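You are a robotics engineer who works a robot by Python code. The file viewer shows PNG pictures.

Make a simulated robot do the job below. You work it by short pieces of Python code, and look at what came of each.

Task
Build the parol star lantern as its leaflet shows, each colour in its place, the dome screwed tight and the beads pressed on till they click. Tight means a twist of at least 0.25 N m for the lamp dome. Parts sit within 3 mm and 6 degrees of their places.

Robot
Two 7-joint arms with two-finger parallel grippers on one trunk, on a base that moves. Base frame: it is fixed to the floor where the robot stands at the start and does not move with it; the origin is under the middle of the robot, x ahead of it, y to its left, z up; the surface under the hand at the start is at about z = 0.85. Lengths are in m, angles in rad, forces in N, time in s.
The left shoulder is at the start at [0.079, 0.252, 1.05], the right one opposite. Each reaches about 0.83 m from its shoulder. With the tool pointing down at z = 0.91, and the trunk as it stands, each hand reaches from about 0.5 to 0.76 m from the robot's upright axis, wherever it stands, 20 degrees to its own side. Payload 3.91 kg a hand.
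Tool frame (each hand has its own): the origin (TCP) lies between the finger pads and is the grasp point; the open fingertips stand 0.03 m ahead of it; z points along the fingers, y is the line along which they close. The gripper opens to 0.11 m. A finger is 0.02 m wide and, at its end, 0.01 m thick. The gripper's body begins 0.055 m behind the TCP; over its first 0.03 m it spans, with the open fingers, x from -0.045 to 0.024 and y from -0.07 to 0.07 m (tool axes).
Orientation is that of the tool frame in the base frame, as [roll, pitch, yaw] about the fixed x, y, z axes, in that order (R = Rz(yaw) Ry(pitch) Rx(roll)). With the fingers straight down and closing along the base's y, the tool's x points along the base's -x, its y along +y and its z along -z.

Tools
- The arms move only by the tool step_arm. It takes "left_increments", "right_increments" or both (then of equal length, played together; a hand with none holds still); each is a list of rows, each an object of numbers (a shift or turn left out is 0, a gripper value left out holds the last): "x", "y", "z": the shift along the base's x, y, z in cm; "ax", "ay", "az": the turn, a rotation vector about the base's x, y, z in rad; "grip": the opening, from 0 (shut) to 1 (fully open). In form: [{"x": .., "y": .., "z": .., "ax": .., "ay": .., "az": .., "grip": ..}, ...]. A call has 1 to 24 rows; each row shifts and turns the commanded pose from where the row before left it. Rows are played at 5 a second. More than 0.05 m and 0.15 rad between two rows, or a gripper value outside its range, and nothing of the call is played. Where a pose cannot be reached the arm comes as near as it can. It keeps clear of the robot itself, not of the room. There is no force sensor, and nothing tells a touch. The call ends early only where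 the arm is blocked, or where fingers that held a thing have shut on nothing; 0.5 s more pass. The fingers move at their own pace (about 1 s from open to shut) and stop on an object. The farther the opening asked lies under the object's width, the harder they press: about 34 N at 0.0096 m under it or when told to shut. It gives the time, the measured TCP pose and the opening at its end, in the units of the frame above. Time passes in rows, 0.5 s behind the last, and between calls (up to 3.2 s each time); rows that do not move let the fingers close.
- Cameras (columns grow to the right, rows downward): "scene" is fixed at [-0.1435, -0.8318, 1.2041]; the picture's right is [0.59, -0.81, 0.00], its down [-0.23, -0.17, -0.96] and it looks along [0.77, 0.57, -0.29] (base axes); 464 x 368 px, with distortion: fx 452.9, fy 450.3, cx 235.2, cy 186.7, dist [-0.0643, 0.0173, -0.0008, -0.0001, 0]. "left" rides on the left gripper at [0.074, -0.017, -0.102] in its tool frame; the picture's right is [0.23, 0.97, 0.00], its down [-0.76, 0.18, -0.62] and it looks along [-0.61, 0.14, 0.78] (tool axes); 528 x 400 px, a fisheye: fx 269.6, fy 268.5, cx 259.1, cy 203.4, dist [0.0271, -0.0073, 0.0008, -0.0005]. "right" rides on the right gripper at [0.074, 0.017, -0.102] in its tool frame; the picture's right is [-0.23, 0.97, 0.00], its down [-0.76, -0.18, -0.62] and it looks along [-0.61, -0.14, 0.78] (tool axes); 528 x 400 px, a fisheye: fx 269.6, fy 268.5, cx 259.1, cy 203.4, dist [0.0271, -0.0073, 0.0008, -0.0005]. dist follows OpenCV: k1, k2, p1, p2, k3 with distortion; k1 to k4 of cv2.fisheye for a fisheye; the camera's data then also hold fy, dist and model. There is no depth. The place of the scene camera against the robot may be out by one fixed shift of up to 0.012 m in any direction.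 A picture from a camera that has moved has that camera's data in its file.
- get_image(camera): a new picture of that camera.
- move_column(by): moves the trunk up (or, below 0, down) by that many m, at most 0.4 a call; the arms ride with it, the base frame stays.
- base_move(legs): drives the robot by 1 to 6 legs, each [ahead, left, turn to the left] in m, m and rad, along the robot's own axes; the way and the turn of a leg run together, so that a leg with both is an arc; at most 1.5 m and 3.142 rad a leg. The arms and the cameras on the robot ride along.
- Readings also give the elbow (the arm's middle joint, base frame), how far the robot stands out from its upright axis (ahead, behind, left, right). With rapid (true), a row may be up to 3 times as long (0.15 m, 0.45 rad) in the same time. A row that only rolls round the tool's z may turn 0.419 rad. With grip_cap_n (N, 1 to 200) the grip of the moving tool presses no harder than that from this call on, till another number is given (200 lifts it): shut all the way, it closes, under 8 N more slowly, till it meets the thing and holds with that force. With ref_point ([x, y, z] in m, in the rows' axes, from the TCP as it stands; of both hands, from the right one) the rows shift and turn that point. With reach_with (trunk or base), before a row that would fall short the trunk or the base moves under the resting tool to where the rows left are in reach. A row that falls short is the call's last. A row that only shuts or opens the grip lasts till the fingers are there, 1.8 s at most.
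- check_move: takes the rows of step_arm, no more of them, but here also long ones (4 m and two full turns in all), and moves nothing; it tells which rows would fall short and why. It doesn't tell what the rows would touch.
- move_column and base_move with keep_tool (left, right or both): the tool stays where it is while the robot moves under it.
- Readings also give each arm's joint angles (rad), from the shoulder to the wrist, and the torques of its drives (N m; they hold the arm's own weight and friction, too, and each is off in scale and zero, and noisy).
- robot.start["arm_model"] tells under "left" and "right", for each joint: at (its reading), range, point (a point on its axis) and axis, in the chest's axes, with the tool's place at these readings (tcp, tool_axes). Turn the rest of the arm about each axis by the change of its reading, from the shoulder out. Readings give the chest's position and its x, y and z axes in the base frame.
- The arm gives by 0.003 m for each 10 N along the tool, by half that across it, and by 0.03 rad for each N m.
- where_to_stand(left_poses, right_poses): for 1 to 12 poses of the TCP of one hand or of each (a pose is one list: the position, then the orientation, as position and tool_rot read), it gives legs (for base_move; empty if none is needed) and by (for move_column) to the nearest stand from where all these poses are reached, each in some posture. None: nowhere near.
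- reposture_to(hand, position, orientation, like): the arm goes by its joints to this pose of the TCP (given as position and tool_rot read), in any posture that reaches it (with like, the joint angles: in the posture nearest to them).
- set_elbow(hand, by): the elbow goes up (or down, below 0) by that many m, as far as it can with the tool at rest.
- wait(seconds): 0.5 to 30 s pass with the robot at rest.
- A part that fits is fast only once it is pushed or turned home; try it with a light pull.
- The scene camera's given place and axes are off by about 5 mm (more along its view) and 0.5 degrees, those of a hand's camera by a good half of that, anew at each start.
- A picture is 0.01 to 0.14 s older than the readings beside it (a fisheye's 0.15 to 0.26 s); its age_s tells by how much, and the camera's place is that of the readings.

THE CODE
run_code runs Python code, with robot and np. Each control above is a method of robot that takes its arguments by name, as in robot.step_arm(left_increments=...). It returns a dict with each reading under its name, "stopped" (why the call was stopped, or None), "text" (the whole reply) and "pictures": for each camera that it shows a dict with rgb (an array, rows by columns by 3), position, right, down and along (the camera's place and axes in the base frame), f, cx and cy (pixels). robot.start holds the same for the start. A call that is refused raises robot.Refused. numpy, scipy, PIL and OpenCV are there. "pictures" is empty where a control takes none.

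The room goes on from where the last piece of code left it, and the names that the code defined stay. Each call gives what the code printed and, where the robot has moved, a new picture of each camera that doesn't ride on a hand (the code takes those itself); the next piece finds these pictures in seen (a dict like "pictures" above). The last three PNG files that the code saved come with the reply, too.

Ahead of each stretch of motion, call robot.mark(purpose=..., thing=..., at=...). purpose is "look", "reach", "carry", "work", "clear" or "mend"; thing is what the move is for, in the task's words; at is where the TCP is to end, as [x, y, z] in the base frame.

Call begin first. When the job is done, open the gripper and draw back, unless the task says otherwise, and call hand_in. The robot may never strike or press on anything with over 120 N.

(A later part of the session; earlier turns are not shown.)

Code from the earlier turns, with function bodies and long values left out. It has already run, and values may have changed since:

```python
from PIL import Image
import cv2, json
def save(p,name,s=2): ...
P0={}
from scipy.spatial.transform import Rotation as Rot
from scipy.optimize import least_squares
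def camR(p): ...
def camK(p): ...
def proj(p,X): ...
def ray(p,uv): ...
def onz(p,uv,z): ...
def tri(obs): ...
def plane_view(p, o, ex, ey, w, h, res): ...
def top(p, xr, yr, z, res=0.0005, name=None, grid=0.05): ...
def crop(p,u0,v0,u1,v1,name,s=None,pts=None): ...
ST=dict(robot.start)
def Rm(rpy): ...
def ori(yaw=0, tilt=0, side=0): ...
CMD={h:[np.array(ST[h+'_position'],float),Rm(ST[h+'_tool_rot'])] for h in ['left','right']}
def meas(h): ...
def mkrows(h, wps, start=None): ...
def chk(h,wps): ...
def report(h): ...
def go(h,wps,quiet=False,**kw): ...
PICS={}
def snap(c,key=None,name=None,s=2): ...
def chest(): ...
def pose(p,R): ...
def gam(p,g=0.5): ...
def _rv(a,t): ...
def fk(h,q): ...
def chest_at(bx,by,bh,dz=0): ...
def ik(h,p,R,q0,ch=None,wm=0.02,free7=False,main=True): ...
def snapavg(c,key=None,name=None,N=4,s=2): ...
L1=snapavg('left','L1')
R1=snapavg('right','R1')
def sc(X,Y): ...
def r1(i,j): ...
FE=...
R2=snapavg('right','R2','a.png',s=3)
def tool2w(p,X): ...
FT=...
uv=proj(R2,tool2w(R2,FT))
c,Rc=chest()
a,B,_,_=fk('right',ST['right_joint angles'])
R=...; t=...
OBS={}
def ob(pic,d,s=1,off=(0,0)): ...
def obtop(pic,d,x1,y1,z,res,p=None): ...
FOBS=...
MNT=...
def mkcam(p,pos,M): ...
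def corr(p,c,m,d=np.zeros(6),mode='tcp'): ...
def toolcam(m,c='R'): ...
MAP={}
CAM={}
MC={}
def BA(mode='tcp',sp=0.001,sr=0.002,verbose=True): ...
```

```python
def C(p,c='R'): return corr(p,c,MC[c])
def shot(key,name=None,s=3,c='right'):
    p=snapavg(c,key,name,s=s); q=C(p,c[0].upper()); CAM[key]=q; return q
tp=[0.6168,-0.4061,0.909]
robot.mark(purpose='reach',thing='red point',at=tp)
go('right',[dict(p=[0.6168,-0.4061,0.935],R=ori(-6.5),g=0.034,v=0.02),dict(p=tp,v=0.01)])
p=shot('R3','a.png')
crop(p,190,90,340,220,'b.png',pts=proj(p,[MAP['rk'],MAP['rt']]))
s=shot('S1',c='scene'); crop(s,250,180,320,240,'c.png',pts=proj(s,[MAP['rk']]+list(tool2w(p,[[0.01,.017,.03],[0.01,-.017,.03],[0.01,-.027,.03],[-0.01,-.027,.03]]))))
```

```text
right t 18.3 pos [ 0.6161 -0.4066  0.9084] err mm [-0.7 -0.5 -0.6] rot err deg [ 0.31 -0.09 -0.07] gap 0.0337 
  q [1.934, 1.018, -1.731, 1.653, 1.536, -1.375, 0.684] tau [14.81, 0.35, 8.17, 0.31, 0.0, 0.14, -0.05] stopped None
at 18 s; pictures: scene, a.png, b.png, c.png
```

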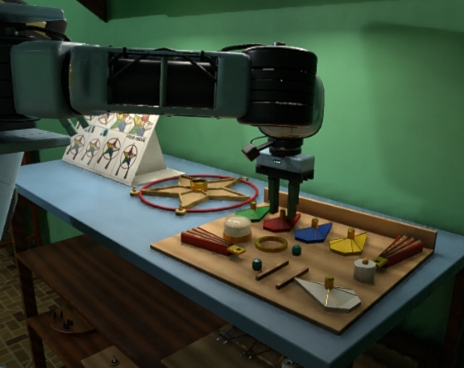

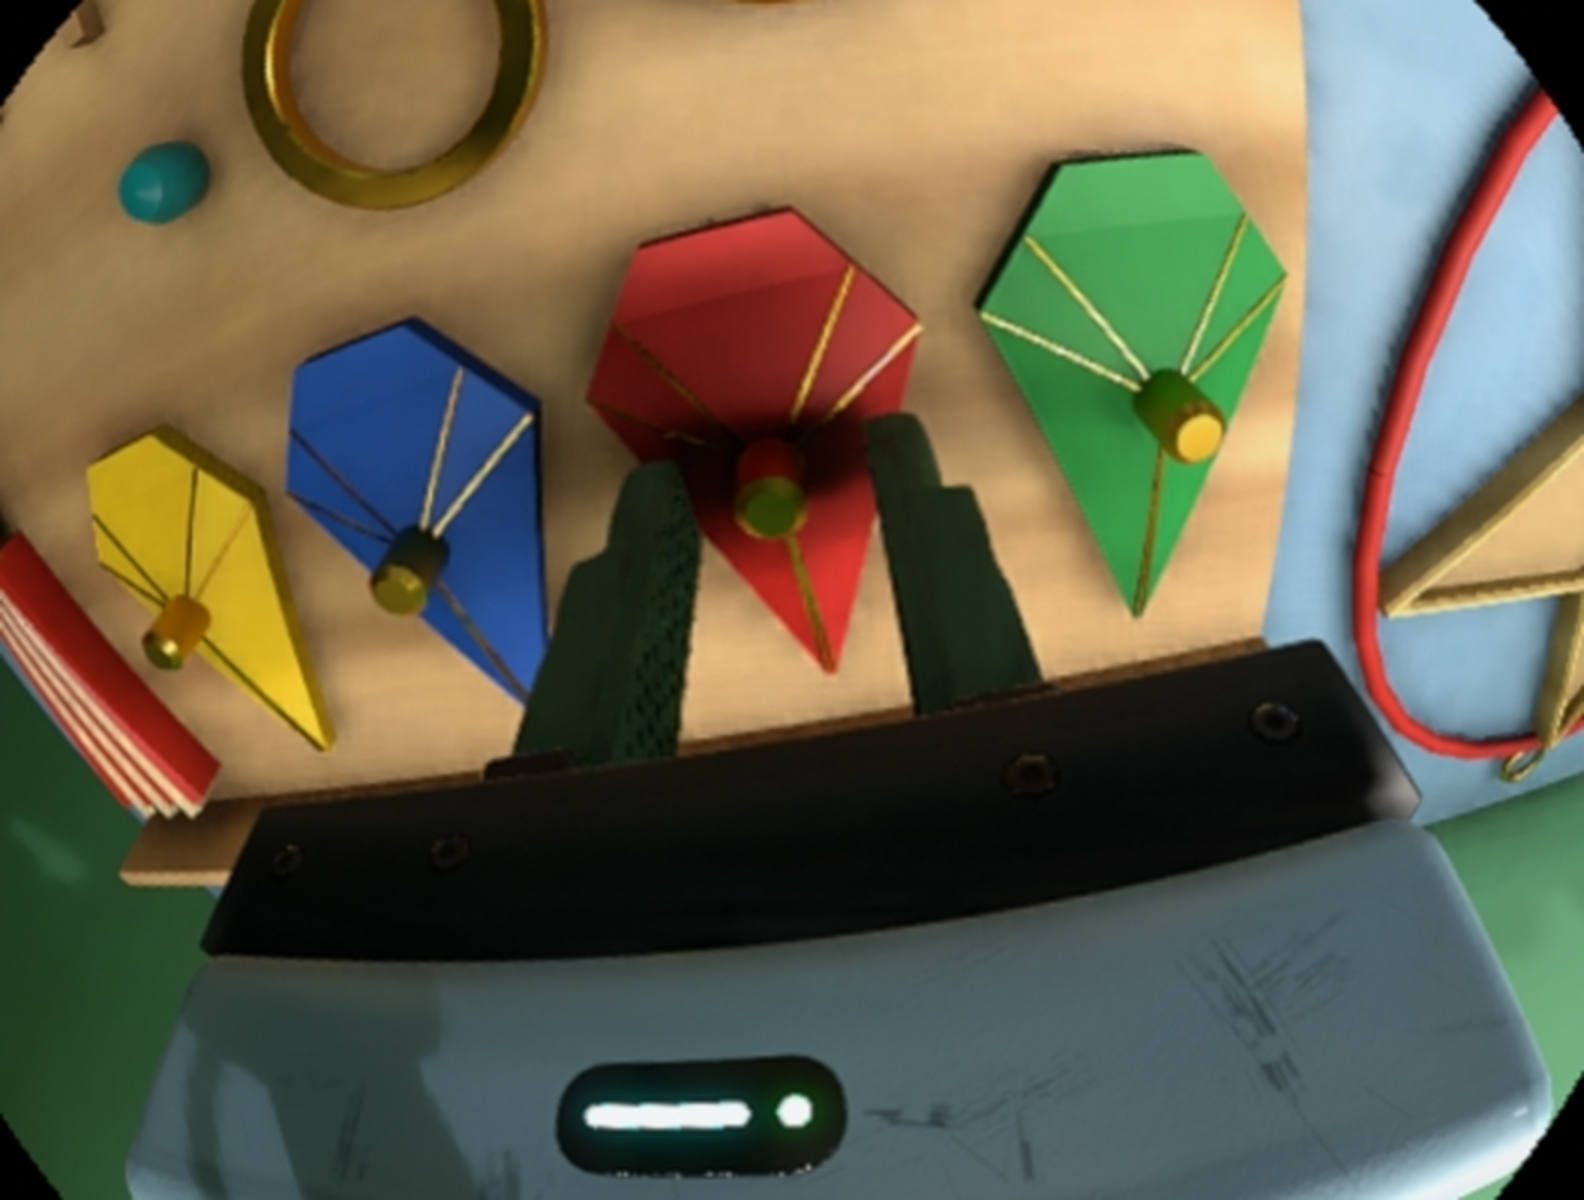

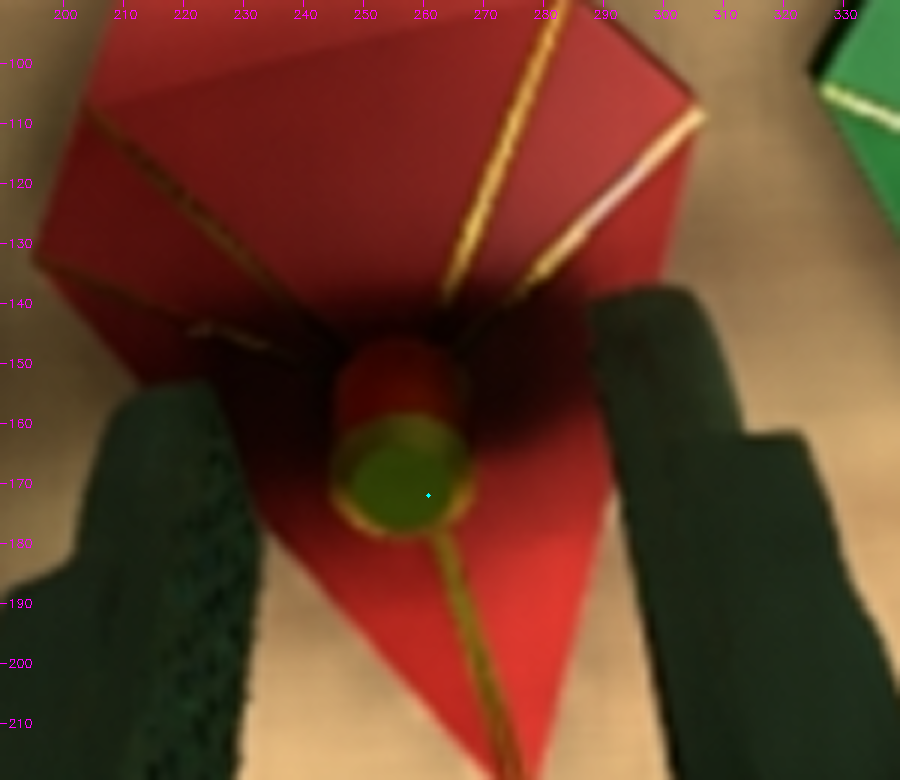

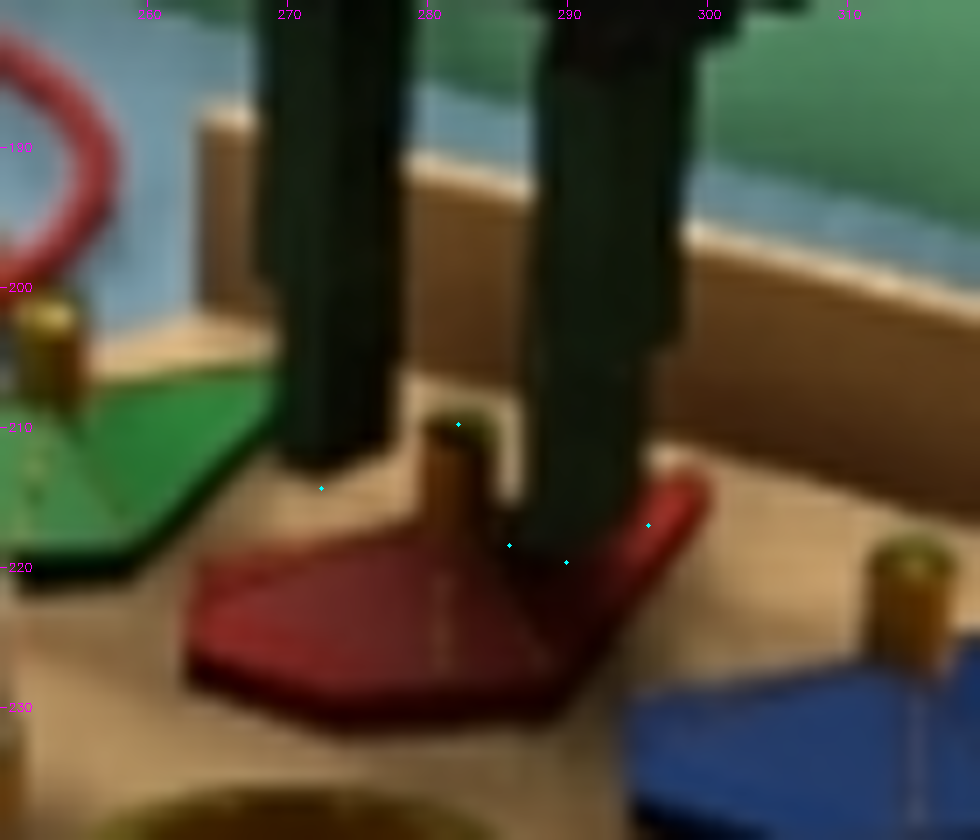

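```python
ob('R2',dict(rbr=(707,251),rbl=(802,232),rsl=(879,306),rsr=(668,344),gbr=(969,205),gbl=(1062,194),gsl=(1128,273),gsr=(921,295),bbr=(467,314),bbl=(549,291),bsl=(630,354),bsr=(446,399),ybr=(273,380),ybl=(338,357),ysl=(415,413),ysr=(270,451)),3)
ob('R3',dict(rbr=(639,248),rbl=(792,209),rsl=(921,325),rsr=(587,400),gbr=(1059,165),gbl=(1205,153),gsl=(1286,277),gsr=(981,314),bbr=(295,369),bbl=(408,320),bsl=(532,413),bsr=(287,491),ybr=(88,469),ybl=(158,429),ysl=(252,503),ysr=(98,560),
 rk=(771,513),gk=(1199,437),bk=(396,591),yk=(161,651),rt=(832,675),gt=(1138,619),yt=(325,751),b2=(164,182)),3)
FOBS+=[([0.0096,0.01685,0.03],(287.6,139.2)),([0.0096,-0.01685,0.03],(225.0,153.2))]
for mode in ['cam','tcp']:
    BA(mode); print({k:np.round(v,4).tolist() for k,v in MAP.items()})
p=PICS['R3']; t,R=p['tcp']; print(R.inv().apply(p['position']-t))
t,R=CAM['R3']['tcp']; print('knob in tool',R.inv().apply(MAP['rk']-t))
```

```text
L0 d [0.8 0.1 0.1] [ 0.02 -0.05 -0.04] rms 0.39 [('i_bw', array([1. , 0.2]))]
L1 d [-0.4 -0.2 -0.3] [-0.02  0.06 -0.04] rms 0.43 []
R0 d [-0.4 -0.4  0.9] [ 0.05 -0.12 -0.26] rms 0.41 []
R1 d [-0.3 -0.7 -0.7] [-0.02  0.1   0.01] rms 0.24 []
R2 d [-0.1  0.9 -0.6] [0.01 0.01 0.11] rms 0.28 []
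R3 d [0.2 0.3 0.6] [-0.06 -0.03  0.09] rms 0.18 []
S0 d [-0.  0. -0.] [-0. -0.  0.] rms 0.23 [('i_wr', array([-0.9, -0.2]))]
fing [[0.1, -0.1], [0.1, 0.9], [0.3, -0.1], [0.1, 0.1], [-1.1, 0.1], [0.2, -1.0]]
R [-1.3 -0.4  2.7] [-0.07 -0.51  0.11]
L [-4.1 -1.7  0.7] [ 0.4  -0.27  0.39]
S [ 5.8 -6.1 -0. ] [ 0.04  0.19 -0.24]
cam cost 72.04077478411966
{'b1': [0.4258, -0.472, 0.8663], 'b2': [0.5124, -0.4977, 0.8666], 'bk': [0.6079, -0.4836, 0.8911], 'bt': [0.6736, -0.492, 0.8655], 'e1': [0.44, -0.4241, 0.8758], 'e2': [0.5369, -0.6333, 0.8734], 'flame': [0.4971, -0.6263, 0.8879], 'gk': [0.6265, -0.3302, 0.8912], 'gt': [0.6903, -0.3374, 0.8669], 'hub': [0.6973, -0.1161, 0.8854], 'i_bw': [0.6692, -0.1699, 0.8671], 'i_gb': [0.6368, -0.1052, 0.867], 'i_ry': [0.7533, -0.0888, 0.8648], 'i_wr': [0.7386, -0.1611, 0.8681], 'i_yg': [0.6918, -0.0518, 0.8655], 'p1': [0.5857, 0.0016, 0.8791], 'p2': [0.5546, -0.1849, 0.8765], 'ring': [0.5168, -0.4428, 0.8644], 'rk': [0.6172, -0.4072, 0.8917], 'rt': [0.6818, -0.4148, 0.8661], 's1': [0.3921, -0.4936, 0.8651], 's2': [0.388, -0.5334, 0.8642], 's3': [0.4713, -0.5031, 0.8627], 's4': [0.4667, -0.5431, 0.863], 'wk': [0.4113, -0.605, 0.8905], 'wt': [0.4241, -0.541, 0.8651], 'yk': [0.5994, -0.5611, 0.8902], 'yt': [0.6632, -0.5696, 0.8655], 'bbl': [0.5657, -0.4659, 0.8614], 'bbr': [0.5619, -0.4911, 0.8684], 'bsl': [0.5931, -0.4492, 0.8663], 'bsr': [0.5848, -0.5115, 0.8692], 'gbl': [0.5819, -0.3131, 0.8703], 'gbr': [0.5799, -0.3395, 0.8645], 'gsl': [0.6122, -0.2946, 0.8641], 'gsr': [0.6047, -0.3601, 0.8624], 'rbl': [0.5712, -0.3872, 0.8807], 'rbr': [0.5709, -0.4156, 0.866], 'rsl': [0.6014, -0.3726, 0.8689], 'rsr': [0.5933, -0.4358, 0.8706], 'ybl': [0.5573, -0.5489, 0.8561], 'ybr': [0.5535, -0.5746, 0.8622], 'ysl': [0.5847, -0.5265, 0.8657], 'ysr': [0.5752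, -0.5885, 0.8682]}
L0 d [0.7 0.2 0. ] [ 0.03 -0.04 -0.04] rms 0.4 [('i_bw', array([1. , 0.2]))]
L1 d [-0.4 -0.2 -0.3] [-0.02  0.06 -0.04] rms 0.4 []
R0 d [-0.4 -0.   0.6] [ 0.08 -0.1  -0.24] rms 0.41 []
R1 d [-0.   0.  -0.4] [0.   0.07 0.04] rms 0.24 []
R2 d [-0.4 -0.7 -0.6] [-0.02  0.01  0.1 ] rms 0.28 []
R3 d [0.5 0.9 0.8] [-0.07 -0.02  0.1 ] rms 0.18 []
S0 d [-0.  0.  0.] [ 0.  0. -0.] rms 0.23 [('i_wr', array([-1. , -0.2]))]
fing [[0.1, -0.0], [0.1, 0.9], [0.2, -0.1], [0.1, 0.1], [-1.0, 0.1], [0.3, -1.0]]
R [-1.4 -0.9  2.6] [-0.22 -0.46 -0.  ]
L [-2.8 -1.5  1.5] [ 0.31 -0.16  0.38]
S [ 3.6 -9.2 -2.5] [ 0.17  0.21 -0.15]
tcp cost 69.69533502842847
{'b1': [0.4244, -0.4724, 0.8636], 'b2': [0.5114, -0.4979, 0.8637], 'bk': [0.6071, -0.4837, 0.8884], 'bt': [0.6731, -0.4919, 0.8626], 'e1': [0.4386, -0.4244, 0.8733], 'e2': [0.5362, -0.6339, 0.8702], 'flame': [0.4962, -0.6269, 0.8849], 'gk': [0.6256, -0.3298, 0.8888], 'gt': [0.6895, -0.3369, 0.8644], 'hub': [0.6962, -0.115, 0.8834], 'i_bw': [0.6682, -0.1689, 0.8649], 'i_gb': [0.6356, -0.1041, 0.865], 'i_ry': [0.7522, -0.0876, 0.863], 'i_wr': [0.7377, -0.16, 0.866], 'i_yg': [0.6905, -0.0506, 0.8638], 'p1': [0.5841, 0.0029, 0.8775], 'p2': [0.5532, -0.1842, 0.8745], 'ring': [0.5157, -0.4428, 0.8617], 'rk': [0.6163, -0.4071, 0.8891], 'rt': [0.6812, -0.4145, 0.8634], 's1': [0.3907, -0.4941, 0.8624], 's2': [0.3867, -0.534, 0.8613], 's3': [0.4701, -0.5034, 0.8599], 's4': [0.4656, -0.5435, 0.8601], 'wk': [0.4102, -0.6058, 0.8875], 'wt': [0.4228, -0.5415, 0.8623], 'yk': [0.5987, -0.5614, 0.8872], 'yt': [0.6627, -0.5698, 0.8625], 'bbl': [0.5648, -0.466, 0.8585], 'bbr': [0.561, -0.4912, 0.8655], 'bsl': [0.5922, -0.4492, 0.8636], 'bsr': [0.584, -0.5117, 0.8663], 'gbl': [0.5808, -0.3126, 0.8677], 'gbr': [0.5789, -0.3391, 0.8616], 'gsl':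 [0.6112, -0.294, 0.8616], 'gsr': [0.6039, -0.3598, 0.8595], 'rbl': [0.5699, -0.387, 0.8795], 'rbr': [0.5699, -0.4154, 0.8637], 'rsl': [0.6006, -0.3723, 0.8657], 'rsr': [0.5923, -0.4357, 0.8681], 'ybl': [0.5564, -0.5493, 0.853], 'ybr': [0.5528, -0.5752, 0.859], 'ysl': [0.584, -0.5267, 0.8627], 'ysr': [0.5745, -0.5891, 0.865]}
[ 0.07259295  0.01738236 -0.10447707]
knob in tool [ 0.00011687 -0.00142659  0.02006442]
at 18 s; pictures: none, as the robot has not moved
```

```python
go('right',[dict(p=CMD['right'][0]+[0,-0.0013,-0.0005],n=1),dict(g=0,n=1)],grip_cap_n=20)
p=shot('R4'); crop(p,170,50,350,240,'a.png')
tp=[0.7665,-0.1257,0.94]
W=[dict(p=[0.6168,-0.4065,0.935],v=0.015),dict(p=[0.63,-0.38,0.965],v=0.025),dict(p=[0.76,-0.145,0.962],R=ori(-9.4),v=0.035),dict(p=tp,v=0.015)]
r=chk('right',W)
if 'every row' in r['text'] and 0.006<ST['right_finger_gap']<0.014:
    robot.mark(purpose='carry',thing='red point',at=[0.7665,-0.1257,0.908])
    go('right',W)
    p=shot('R5','b.png')
    top(p,(0.66,0.86),(-0.26,0.0),0.865,0.0002,'c.png',grid=0.02)
```

```text
right t 19.7 pos [ 0.6174 -0.4066  0.9091] err mm [0.6 0.8 0.6] rot err deg [-0.08  0.12 -0.24] gap 0.0121 
  q [1.936, 1.012, -1.731, 1.644, 1.536, -1.382, 0.681] tau [15.27, 0.72, 7.6, 0.3, 0.01, 0.1, -0.01] stopped None
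every row is in reach
right t 23.1 pos [ 0.765  -0.1261  0.9399] err mm [-1.5 -0.4 -0.1] rot err deg [-0.17 -0.15 -0.03] gap 0.0121 
  q [1.929, 0.07, -1.634, 0.766, 1.585, -1.491, 0.789] tau [21.57, -0.26, 5.64, 0.01, 0.09, 0.09, -0.05] stopped None
at 23 s; pictures: scene, a.png, b.png, c.png
```

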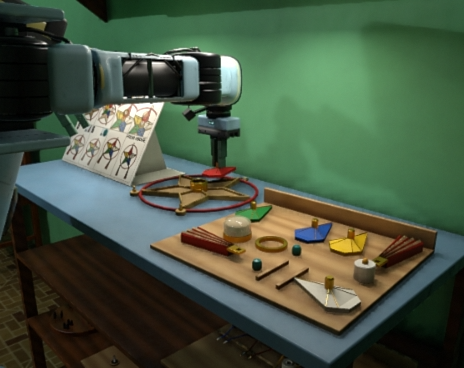

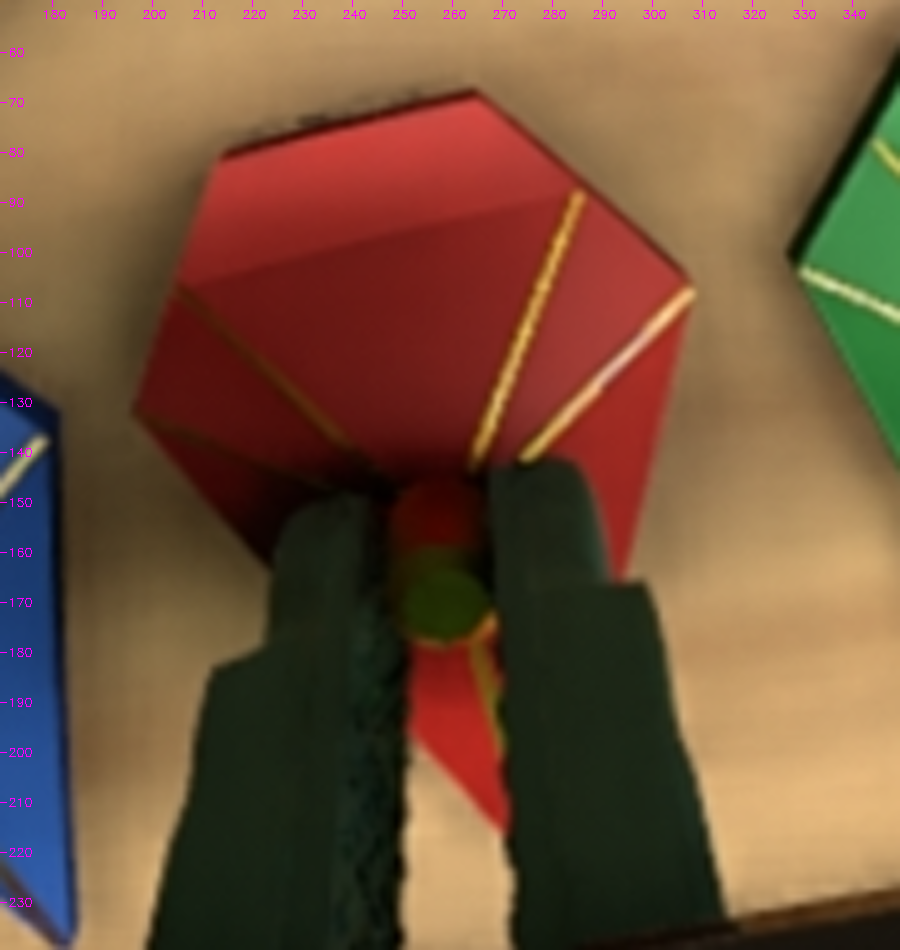

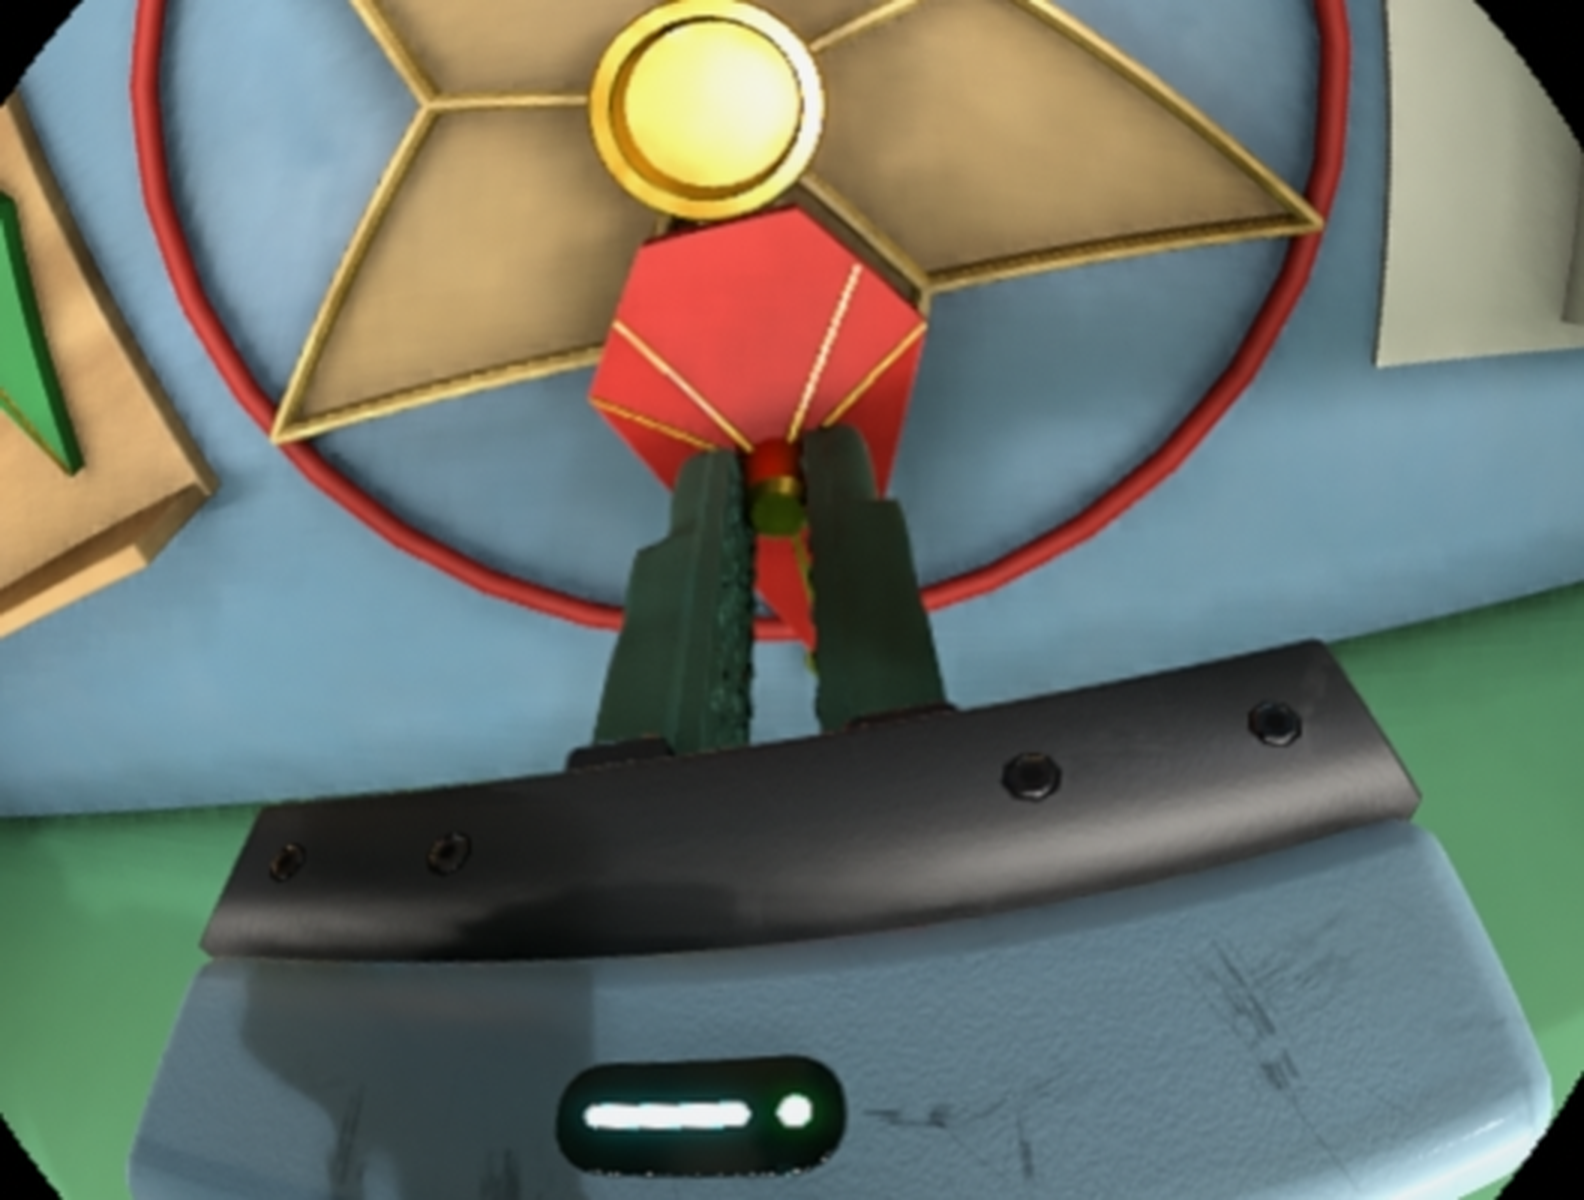

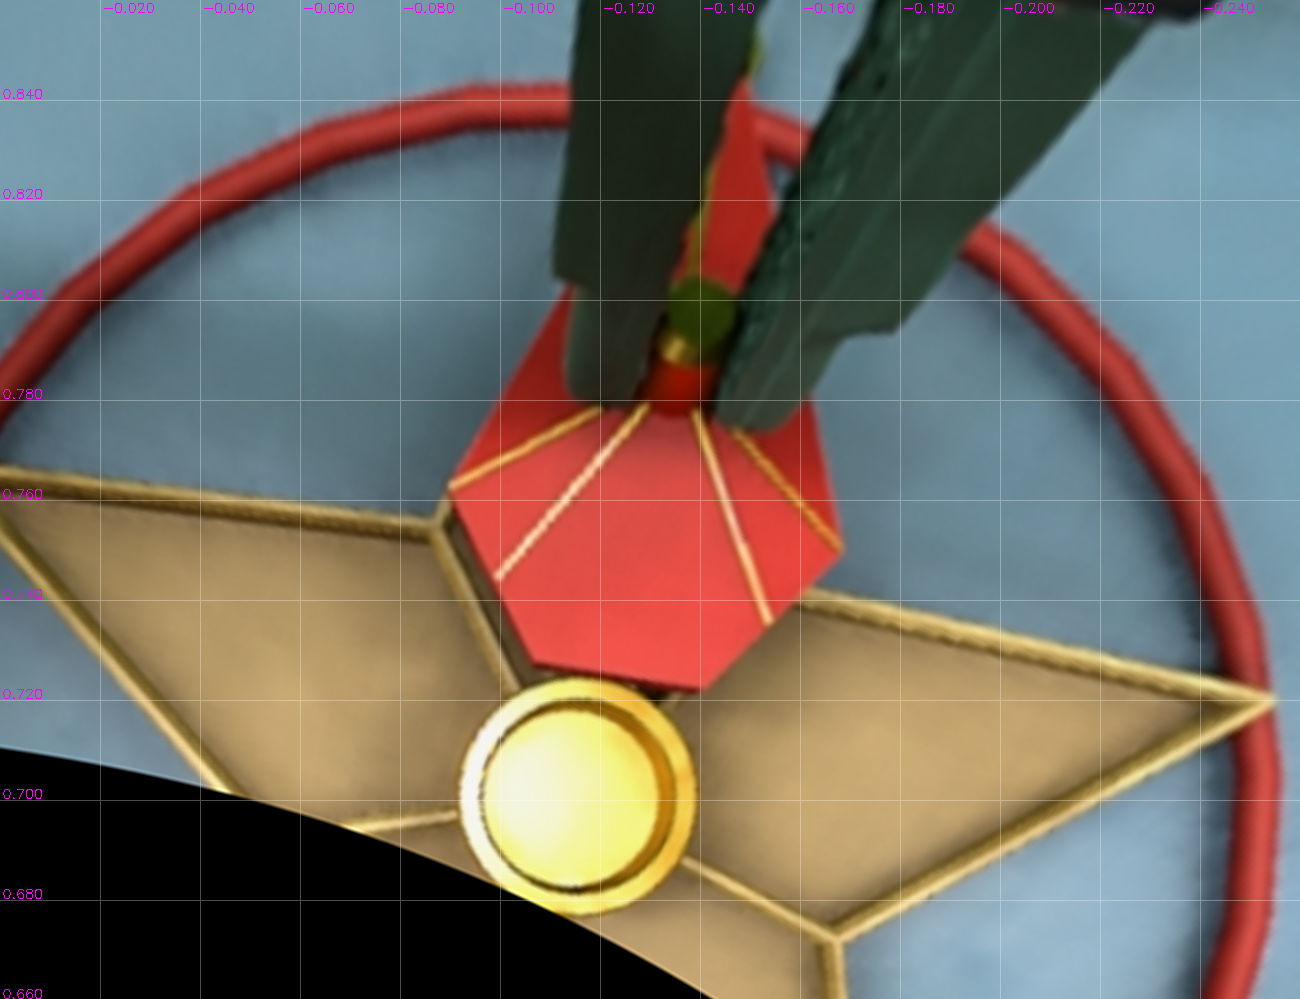

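```python
ob('R5',dict(hub=(708,107),i_bw=(430,104),i_ry=(925,288),t_w=(277,437),t_y=(1319,224),gt=(73,473)),3)
ob('R3',dict(t_w=(1391,611)),3); ob('R2',dict(t_w=(1268,521),t_b=(1421,106)),3)
obtop('R1',dict(t_y=(160,342),t_g=(216,752)),0.90,0.08,0.862,0.0004)
obtop('L1',dict(t_w=(838,441),t_g=(220,744),t_r=(545,140)),0.90,0.08,0.862,0.0004)
ob('S0',dict(t_y=(603,101),t_w=(1290,306),t_g=(226,247),t_r=(1190,127)),10,(120,165))
for mode in ['cam','tcp']:
    BA(mode,sp=0.0015,sr=0.003); print({k:np.round(v,4).tolist() for k,v in MAP.items() if k[:2] in('i_','t_','hu') or k[1:] in 'kt'})
for k in ['R4','R5']:
    p=PICS[k]; t,R=p['tcp']; print(R.inv().apply(p['position']-t))
l=shot('L2',c='left'); crop(l,130,100,300,240,'a.png')
s=shot('S2',c='scene'); crop(s,170,150,270,215,'b.png')
```

```text
L0 d [1.5 0.1 1.1] [-0.02 -0.13 -0.11] rms 0.45 [('i_bw', array([1.1, 0.2])), ('i_yg', array([-1.1, -0.3]))]
L1 d [ 0.1 -0.2 -1.2] [0.04 0.15 0.01] rms 0.34 []
R0 d [-1.3 -0.2  1.4] [ 0.12 -0.17 -0.41] rms 0.33 []
R1 d [-0.3 -0.9 -0.7] [-0.02  0.12  0.03] rms 0.23 []
R2 d [ 0.7  1.3 -1.4] [-0.07  0.03  0.04] rms 0.86 [('t_w', array([-6.7,  0.6]))]
R3 d [0.7 0.6 0. ] [ 0.03 -0.12  0.13] rms 0.23 []
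R5 d [-1.6 -0.4  0.8] [-0.11  0.06  0.14] rms 0.26 []
S0 d [-0.  0.  0.] [-0.  0.  0.] rms 0.23 []
fing [[0.1, -0.1], [0.1, 0.9], [0.3, -0.0], [0.1, 0.2], [-1.1, 0.1], [0.2, -1.0]]
R [-1.4 -0.6  2.7] [-0.13 -0.49  0.08]
L [-3.4  0.   0.1] [ 0.29 -0.08  0.21]
S [ 4.1 -6.8 -0.8] [-0.12  0.08 -0.19]
cam cost 110.12677104253557
{'bk': [0.6087, -0.4836, 0.8899], 'bt': [0.6745, -0.4919, 0.8643], 'gk': [0.6275, -0.3296, 0.89], 'gt': [0.6908, -0.337, 0.8661], 'hub': [0.7001, -0.1132, 0.8823], 'i_bw': [0.6716, -0.1677, 0.8639], 'i_gb': [0.6388, -0.1026, 0.8641], 'i_ry': [0.7562, -0.0864, 0.8617], 'i_wr': [0.7409, -0.1595, 0.8656], 'i_yg': [0.694, -0.0489, 0.8626], 'rk': [0.6181, -0.407, 0.8904], 'rt': [0.6829, -0.4146, 0.8648], 'wk': [0.4116, -0.6055, 0.8892], 'wt': [0.4243, -0.5412, 0.8636], 'yk': [0.6002, -0.5612, 0.8889], 'yt': [0.6642, -0.5697, 0.8642], 't_g': [0.6015, -0.0103, 0.8642], 't_r': [0.8391, -0.139, 0.8643], 't_w': [0.7201, -0.2541, 0.8647], 't_y': [0.768, 0.0151, 0.8621]}
L0 d [ 1.2 -0.   0.6] [-0.01 -0.1  -0.13] rms 0.45 [('i_bw', array([1. , 0.2])), ('i_yg', array([-1.1, -0.3]))]
L1 d [ 0.  -0.2 -1.1] [0.03 0.14 0.01] rms 0.33 []
R0 d [-1.1  0.2  1. ] [ 0.17 -0.15 -0.39] rms 0.33 []
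R1 d [ 0.2 -0.  -0.4] [-0.    0.09  0.04] rms 0.23 []
R2 d [ 0.2 -0.8 -1.2] [-0.09  0.03  0.02] rms 0.86 [('t_w', array([-6.7,  0.6]))]
R3 d [0.7 0.6 0.5] [ 0.02 -0.1   0.13] rms 0.23 []
R5 d [-1.5  0.4  0.7] [-0.08  0.05  0.18] rms 0.27 []
S0 d [ 0. -0.  0.] [ 0.  0. -0.] rms 0.23 []
fing [[0.1, -0.1], [0.1, 0.9], [0.2, -0.1], [0.1, 0.2], [-1.0, 0.1], [0.3, -1.0]]
R [-1.4 -0.9  2.6] [-0.22 -0.45  0.03]
L [-2.4 -0.3  1. ] [ 0.25 -0.02  0.24]
S [ 2.6 -8.3 -3.1] [-0.03  0.09 -0.16]
tcp cost 107.8296929722301
{'bk': [0.6074, -0.484, 0.8878], 'bt': [0.6733, -0.4922, 0.8622], 'gk': [0.6262, -0.3298, 0.8881], 'gt': [0.6894, -0.3372, 0.8644], 'hub': [0.6986, -0.1133, 0.8808], 'i_bw': [0.6702, -0.1678, 0.8624], 'i_gb': [0.6374, -0.1027, 0.8626], 'i_ry': [0.7548, -0.0865, 0.8603], 'i_wr': [0.7395, -0.1596, 0.8641], 'i_yg': [0.6926, -0.049, 0.8613], 'rk': [0.6168, -0.4073, 0.8884], 'rt': [0.6817, -0.4148, 0.8628], 'wk': [0.4102, -0.606, 0.887], 'wt': [0.4228, -0.5418, 0.8614], 'yk': [0.599, -0.5617, 0.8867], 'yt': [0.6631, -0.5701, 0.862], 't_g': [0.6001, -0.0103, 0.8629], 't_r': [0.8376, -0.1392, 0.8628], 't_w': [0.7187, -0.2543, 0.863], 't_y': [0.7666, 0.0149, 0.8609]}
[ 0.07193865  0.01633306 -0.10378247]
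[ 0.07213037  0.01780641 -0.10356337]
at 23 s; pictures: a.png, b.png
```

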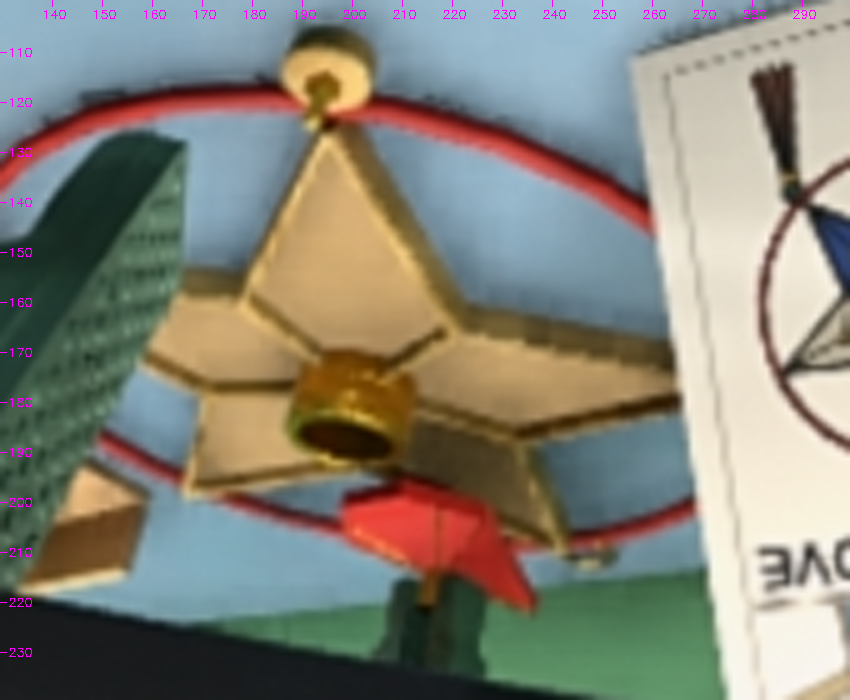

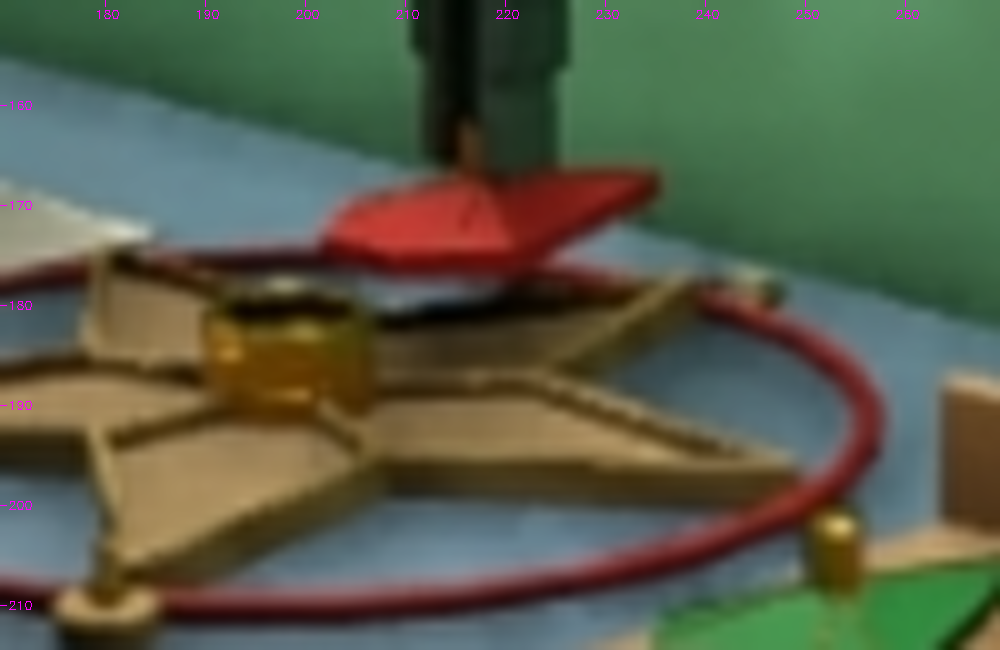

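```python
del OBS['R2','t_w']
BA('tcp',sp=0.0015,sr=0.003,verbose=False)
ANG={'t_r':0,'i_ry':36,'t_y':72,'i_yg':108,'t_g':144,'i_gb':180,'t_b':216,'i_bw':252,'t_w':288,'i_wr':324}
def starpt(k,F):
    a=np.radians(F[2]+ANG[k]); r=F[4] if k[0]=='i' else F[5]; return np.array([F[0]+r*np.cos(a),F[1]+r*np.sin(a),F[3]])
def fitstar():
    s=least_squares(lambda F:np.concatenate([starpt(k,F)-MAP[k] for k in ANG if k in MAP]),[0.7,-0.11,-9,0.862,0.062,0.143]); print(np.round(s.x,4),np.round(s.fun.reshape(-1,3)*1000,1).tolist()); return s.x
FR=fitstar()
def draw(im,pts,x1,y1,res,col=(0,255,255),closed=True):
    P=np.array([[(y1-p[1])/res,(x1-p[0])/res] for p in pts]); cv2.polylines(im,[np.round(P*16).astype(np.int32)],closed,col,1,cv2.LINE_AA,4)
def circ(c,r,z=0,N=48): a=np.linspace(0,2*np.pi,N,endpoint=False); return np.c_[c[0]+r*np.cos(a),c[1]+r*np.sin(a),np.full(N,z)]
def drawstar(im,F,x1,y1,res):
    draw(im,[starpt(k,F) for k in ANG],x1,y1,res,(0,0,255))
    for k in ANG:
        if k[0]=='i': draw(im,[starpt(k,F),F[:2]],x1,y1,res,(0,0,255))
PAN=np.array([[0.0653,0],[-0.020,0.032],[-0.0455,0.0135],[-0.0455,-0.0135],[-0.020,-0.032]])
def place2(P,x,y,a):
    a=np.radians(a); return P@np.array([[np.cos(a),np.sin(a)],[-np.sin(a),np.cos(a)]])+[x,y]
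im=top(CAM['R3'],(0.55,0.70),(-0.52,-0.28),0.8625,0.00016,grid=None)
for c in 'rgb':
    d=MAP[c+'t']-MAP[c+'k']; a=np.degrees(np.arctan2(d[1],d[0])); print(c,a)
    draw(im,place2(PAN,*MAP[c+'k'][:2],a),0.70,-0.28,0.00016)
Image.fromarray(im).save('a.png')
im=top(CAM['R5'],(0.65,0.85),(-0.27,0.03),FR[3],0.0002,grid=None); drawstar(im,FR,0.85,0.03,0.0002)
t,R=CAM['R5']['tcp']; print(t,R.as_euler('xyz',degrees=True))
for j in [0,1,4]:
    a=FR[2]+72*j; draw(im,place2(PAN+[0.0707,0],FR[0],FR[1],a),0.85,0.03,0.0002)
Image.fromarray(im).save('b.png')
im=top(CAM['R5'],(0.66,0.85),(-0.2,-0.04),t[2]-0.0468,0.00016,grid=0.01)
draw(im,place2(PAN,t[0],t[1],-9.4),0.85,-0.04,0.00016); Image.fromarray(im).save('c.png')
```

```text
tcp cost 74.35206065036505
[  0.6986  -0.1132 -10.3379   0.8623   0.0624   0.1431] [[1.9, 0.7, -0.5], [0.3, 0.5, 1.8], [0.1, -2.1, 1.3], [-2.1, -2.2, 0.9], [-0.1, 0.7, -0.7], [-0.0, 0.8, -0.4], [-1.0, -0.1, -0.3], [-1.1, 0.4, -0.3], [2.2, 1.1, -1.7]]
r -6.635838297609446
g -6.901417716664235
b -7.150660931579758
[ 0.7633454  -0.1258778   0.94081579] [-1.79758458e+02  1.35560310e-01  1.70757658e+02]
at 23 s; pictures: a.png, b.png, c.png
```

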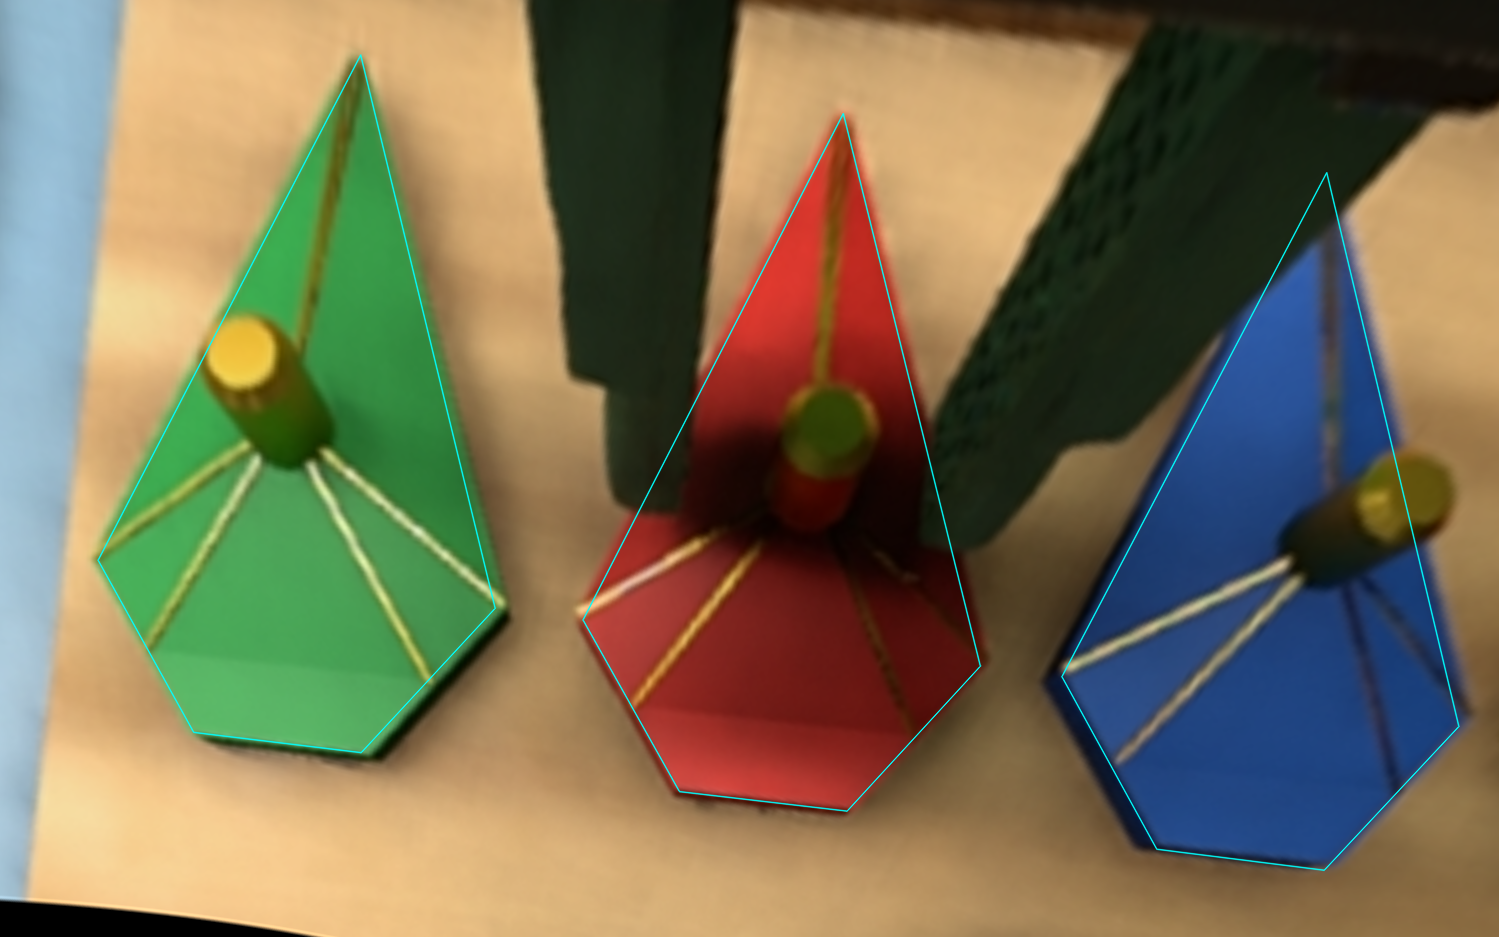

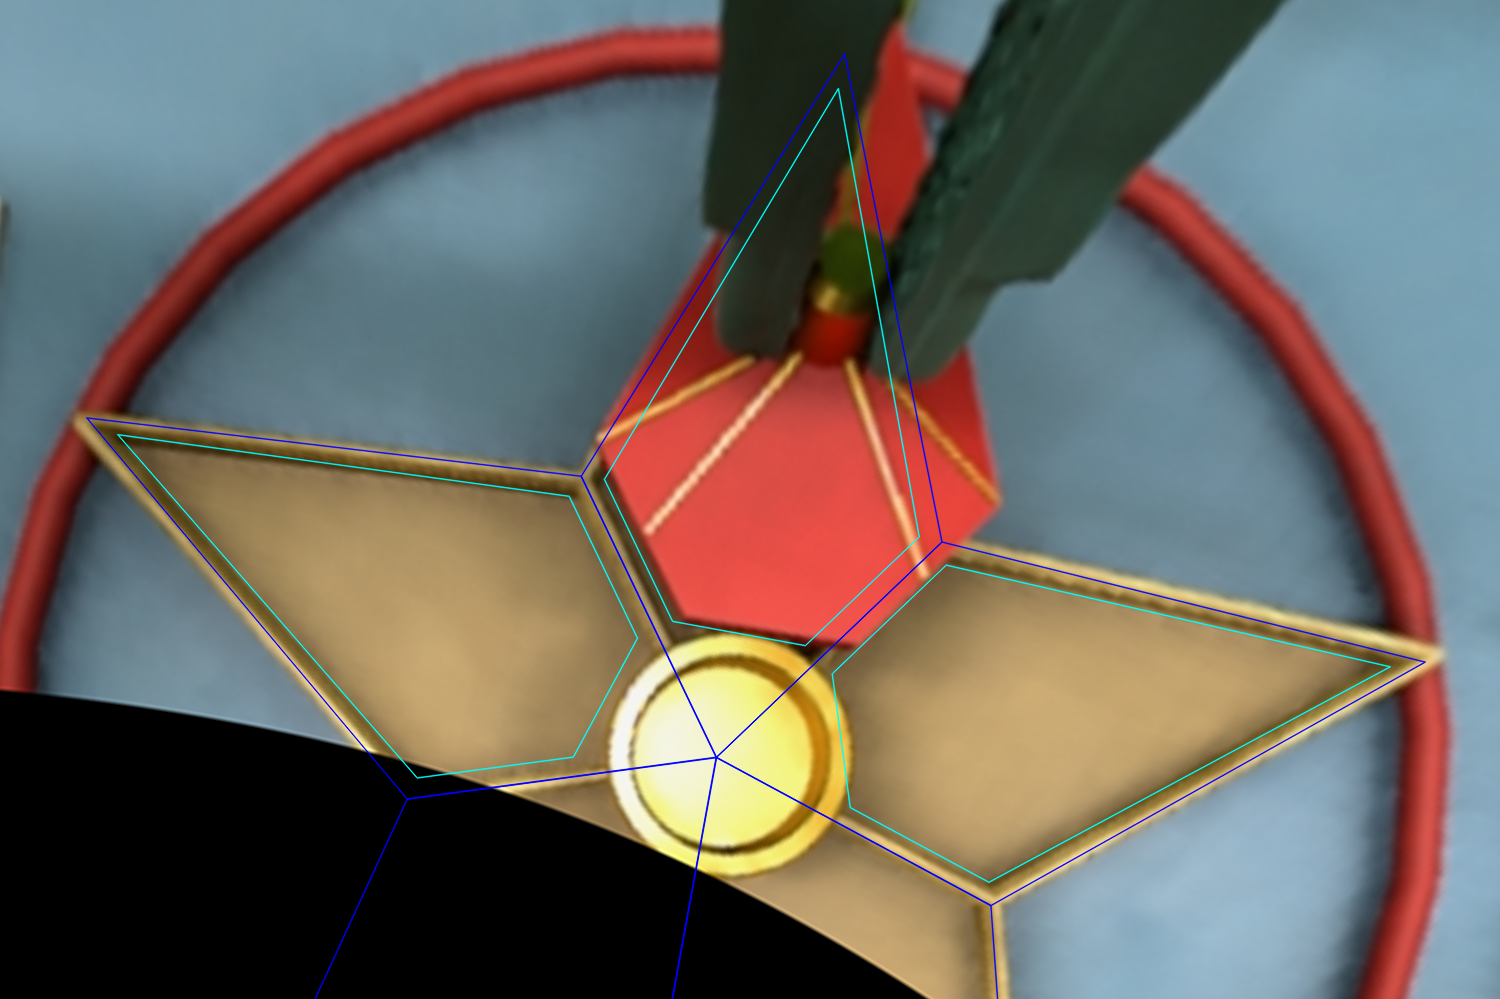

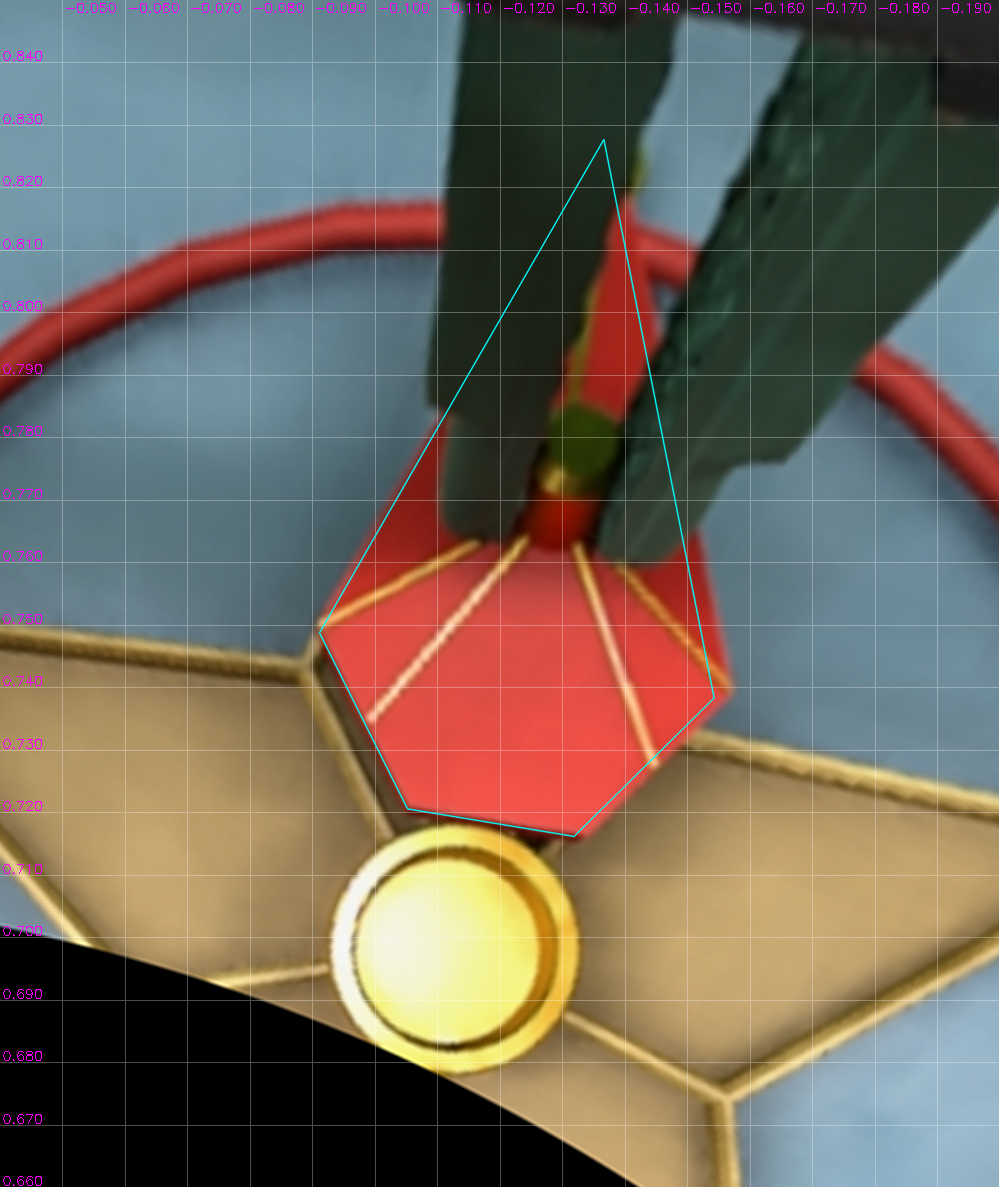

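```python
PAN=np.array([[0.066,0],[-0.0195,0.0325],[-0.0455,0.0137],[-0.0455,-0.0137],[-0.0195,-0.0325]])
FR[:]=[0.6990,-0.1133,-9.8,0.8625,0.0622,0.1445]
t,R=meas('right')
go('right',[dict(p=[t[0]+0.0055,t[1]+0.002,0.918],R=ori(-10),v=0.012)])
def show_place(p,dz,off=(0,-0.0013),rel=0,j=None,half=0.1,res=0.00016,name='a.png',F=None):
    F=FR if F is None else F
    t,R=p['tcp']; yaw=np.degrees(np.arctan2(*(-R.as_matrix()[:2,0])[::-1]))
    x1,y1=t[0]+half,t[1]+half
    im=top(p,(t[0]-half,x1),(t[1]-half,y1),F[3],res,grid=0.02); drawstar(im,F,x1,y1,res)
    k=t+R.apply([-off[0],off[1],dz]); draw(im,place2(PAN,k[0],k[1],yaw+rel),x1,y1,res); Image.fromarray(im).save(name); print('knob',k,yaw+rel); return x1,y1,res
p=shot('R6'); show_place(p,0.046,half=0.15,res=0.00022)
```

```text
right t 23.8 pos [ 0.7712 -0.1236  0.9194] err mm [0.7 0.5 1.4] rot err deg [-0.09 -0.33  0.17] gap 0.0121 
  q [1.892, 0.037, -1.635, 0.696, 1.562, -1.459, 0.766] tau [20.14, -0.33, 4.82, 0.25, 0.35, -0.32, -0.09] stopped None
knob [ 0.77124531 -0.1249549   0.87340161] -9.831534846145496
at 24 s; pictures: scene, a.png
```

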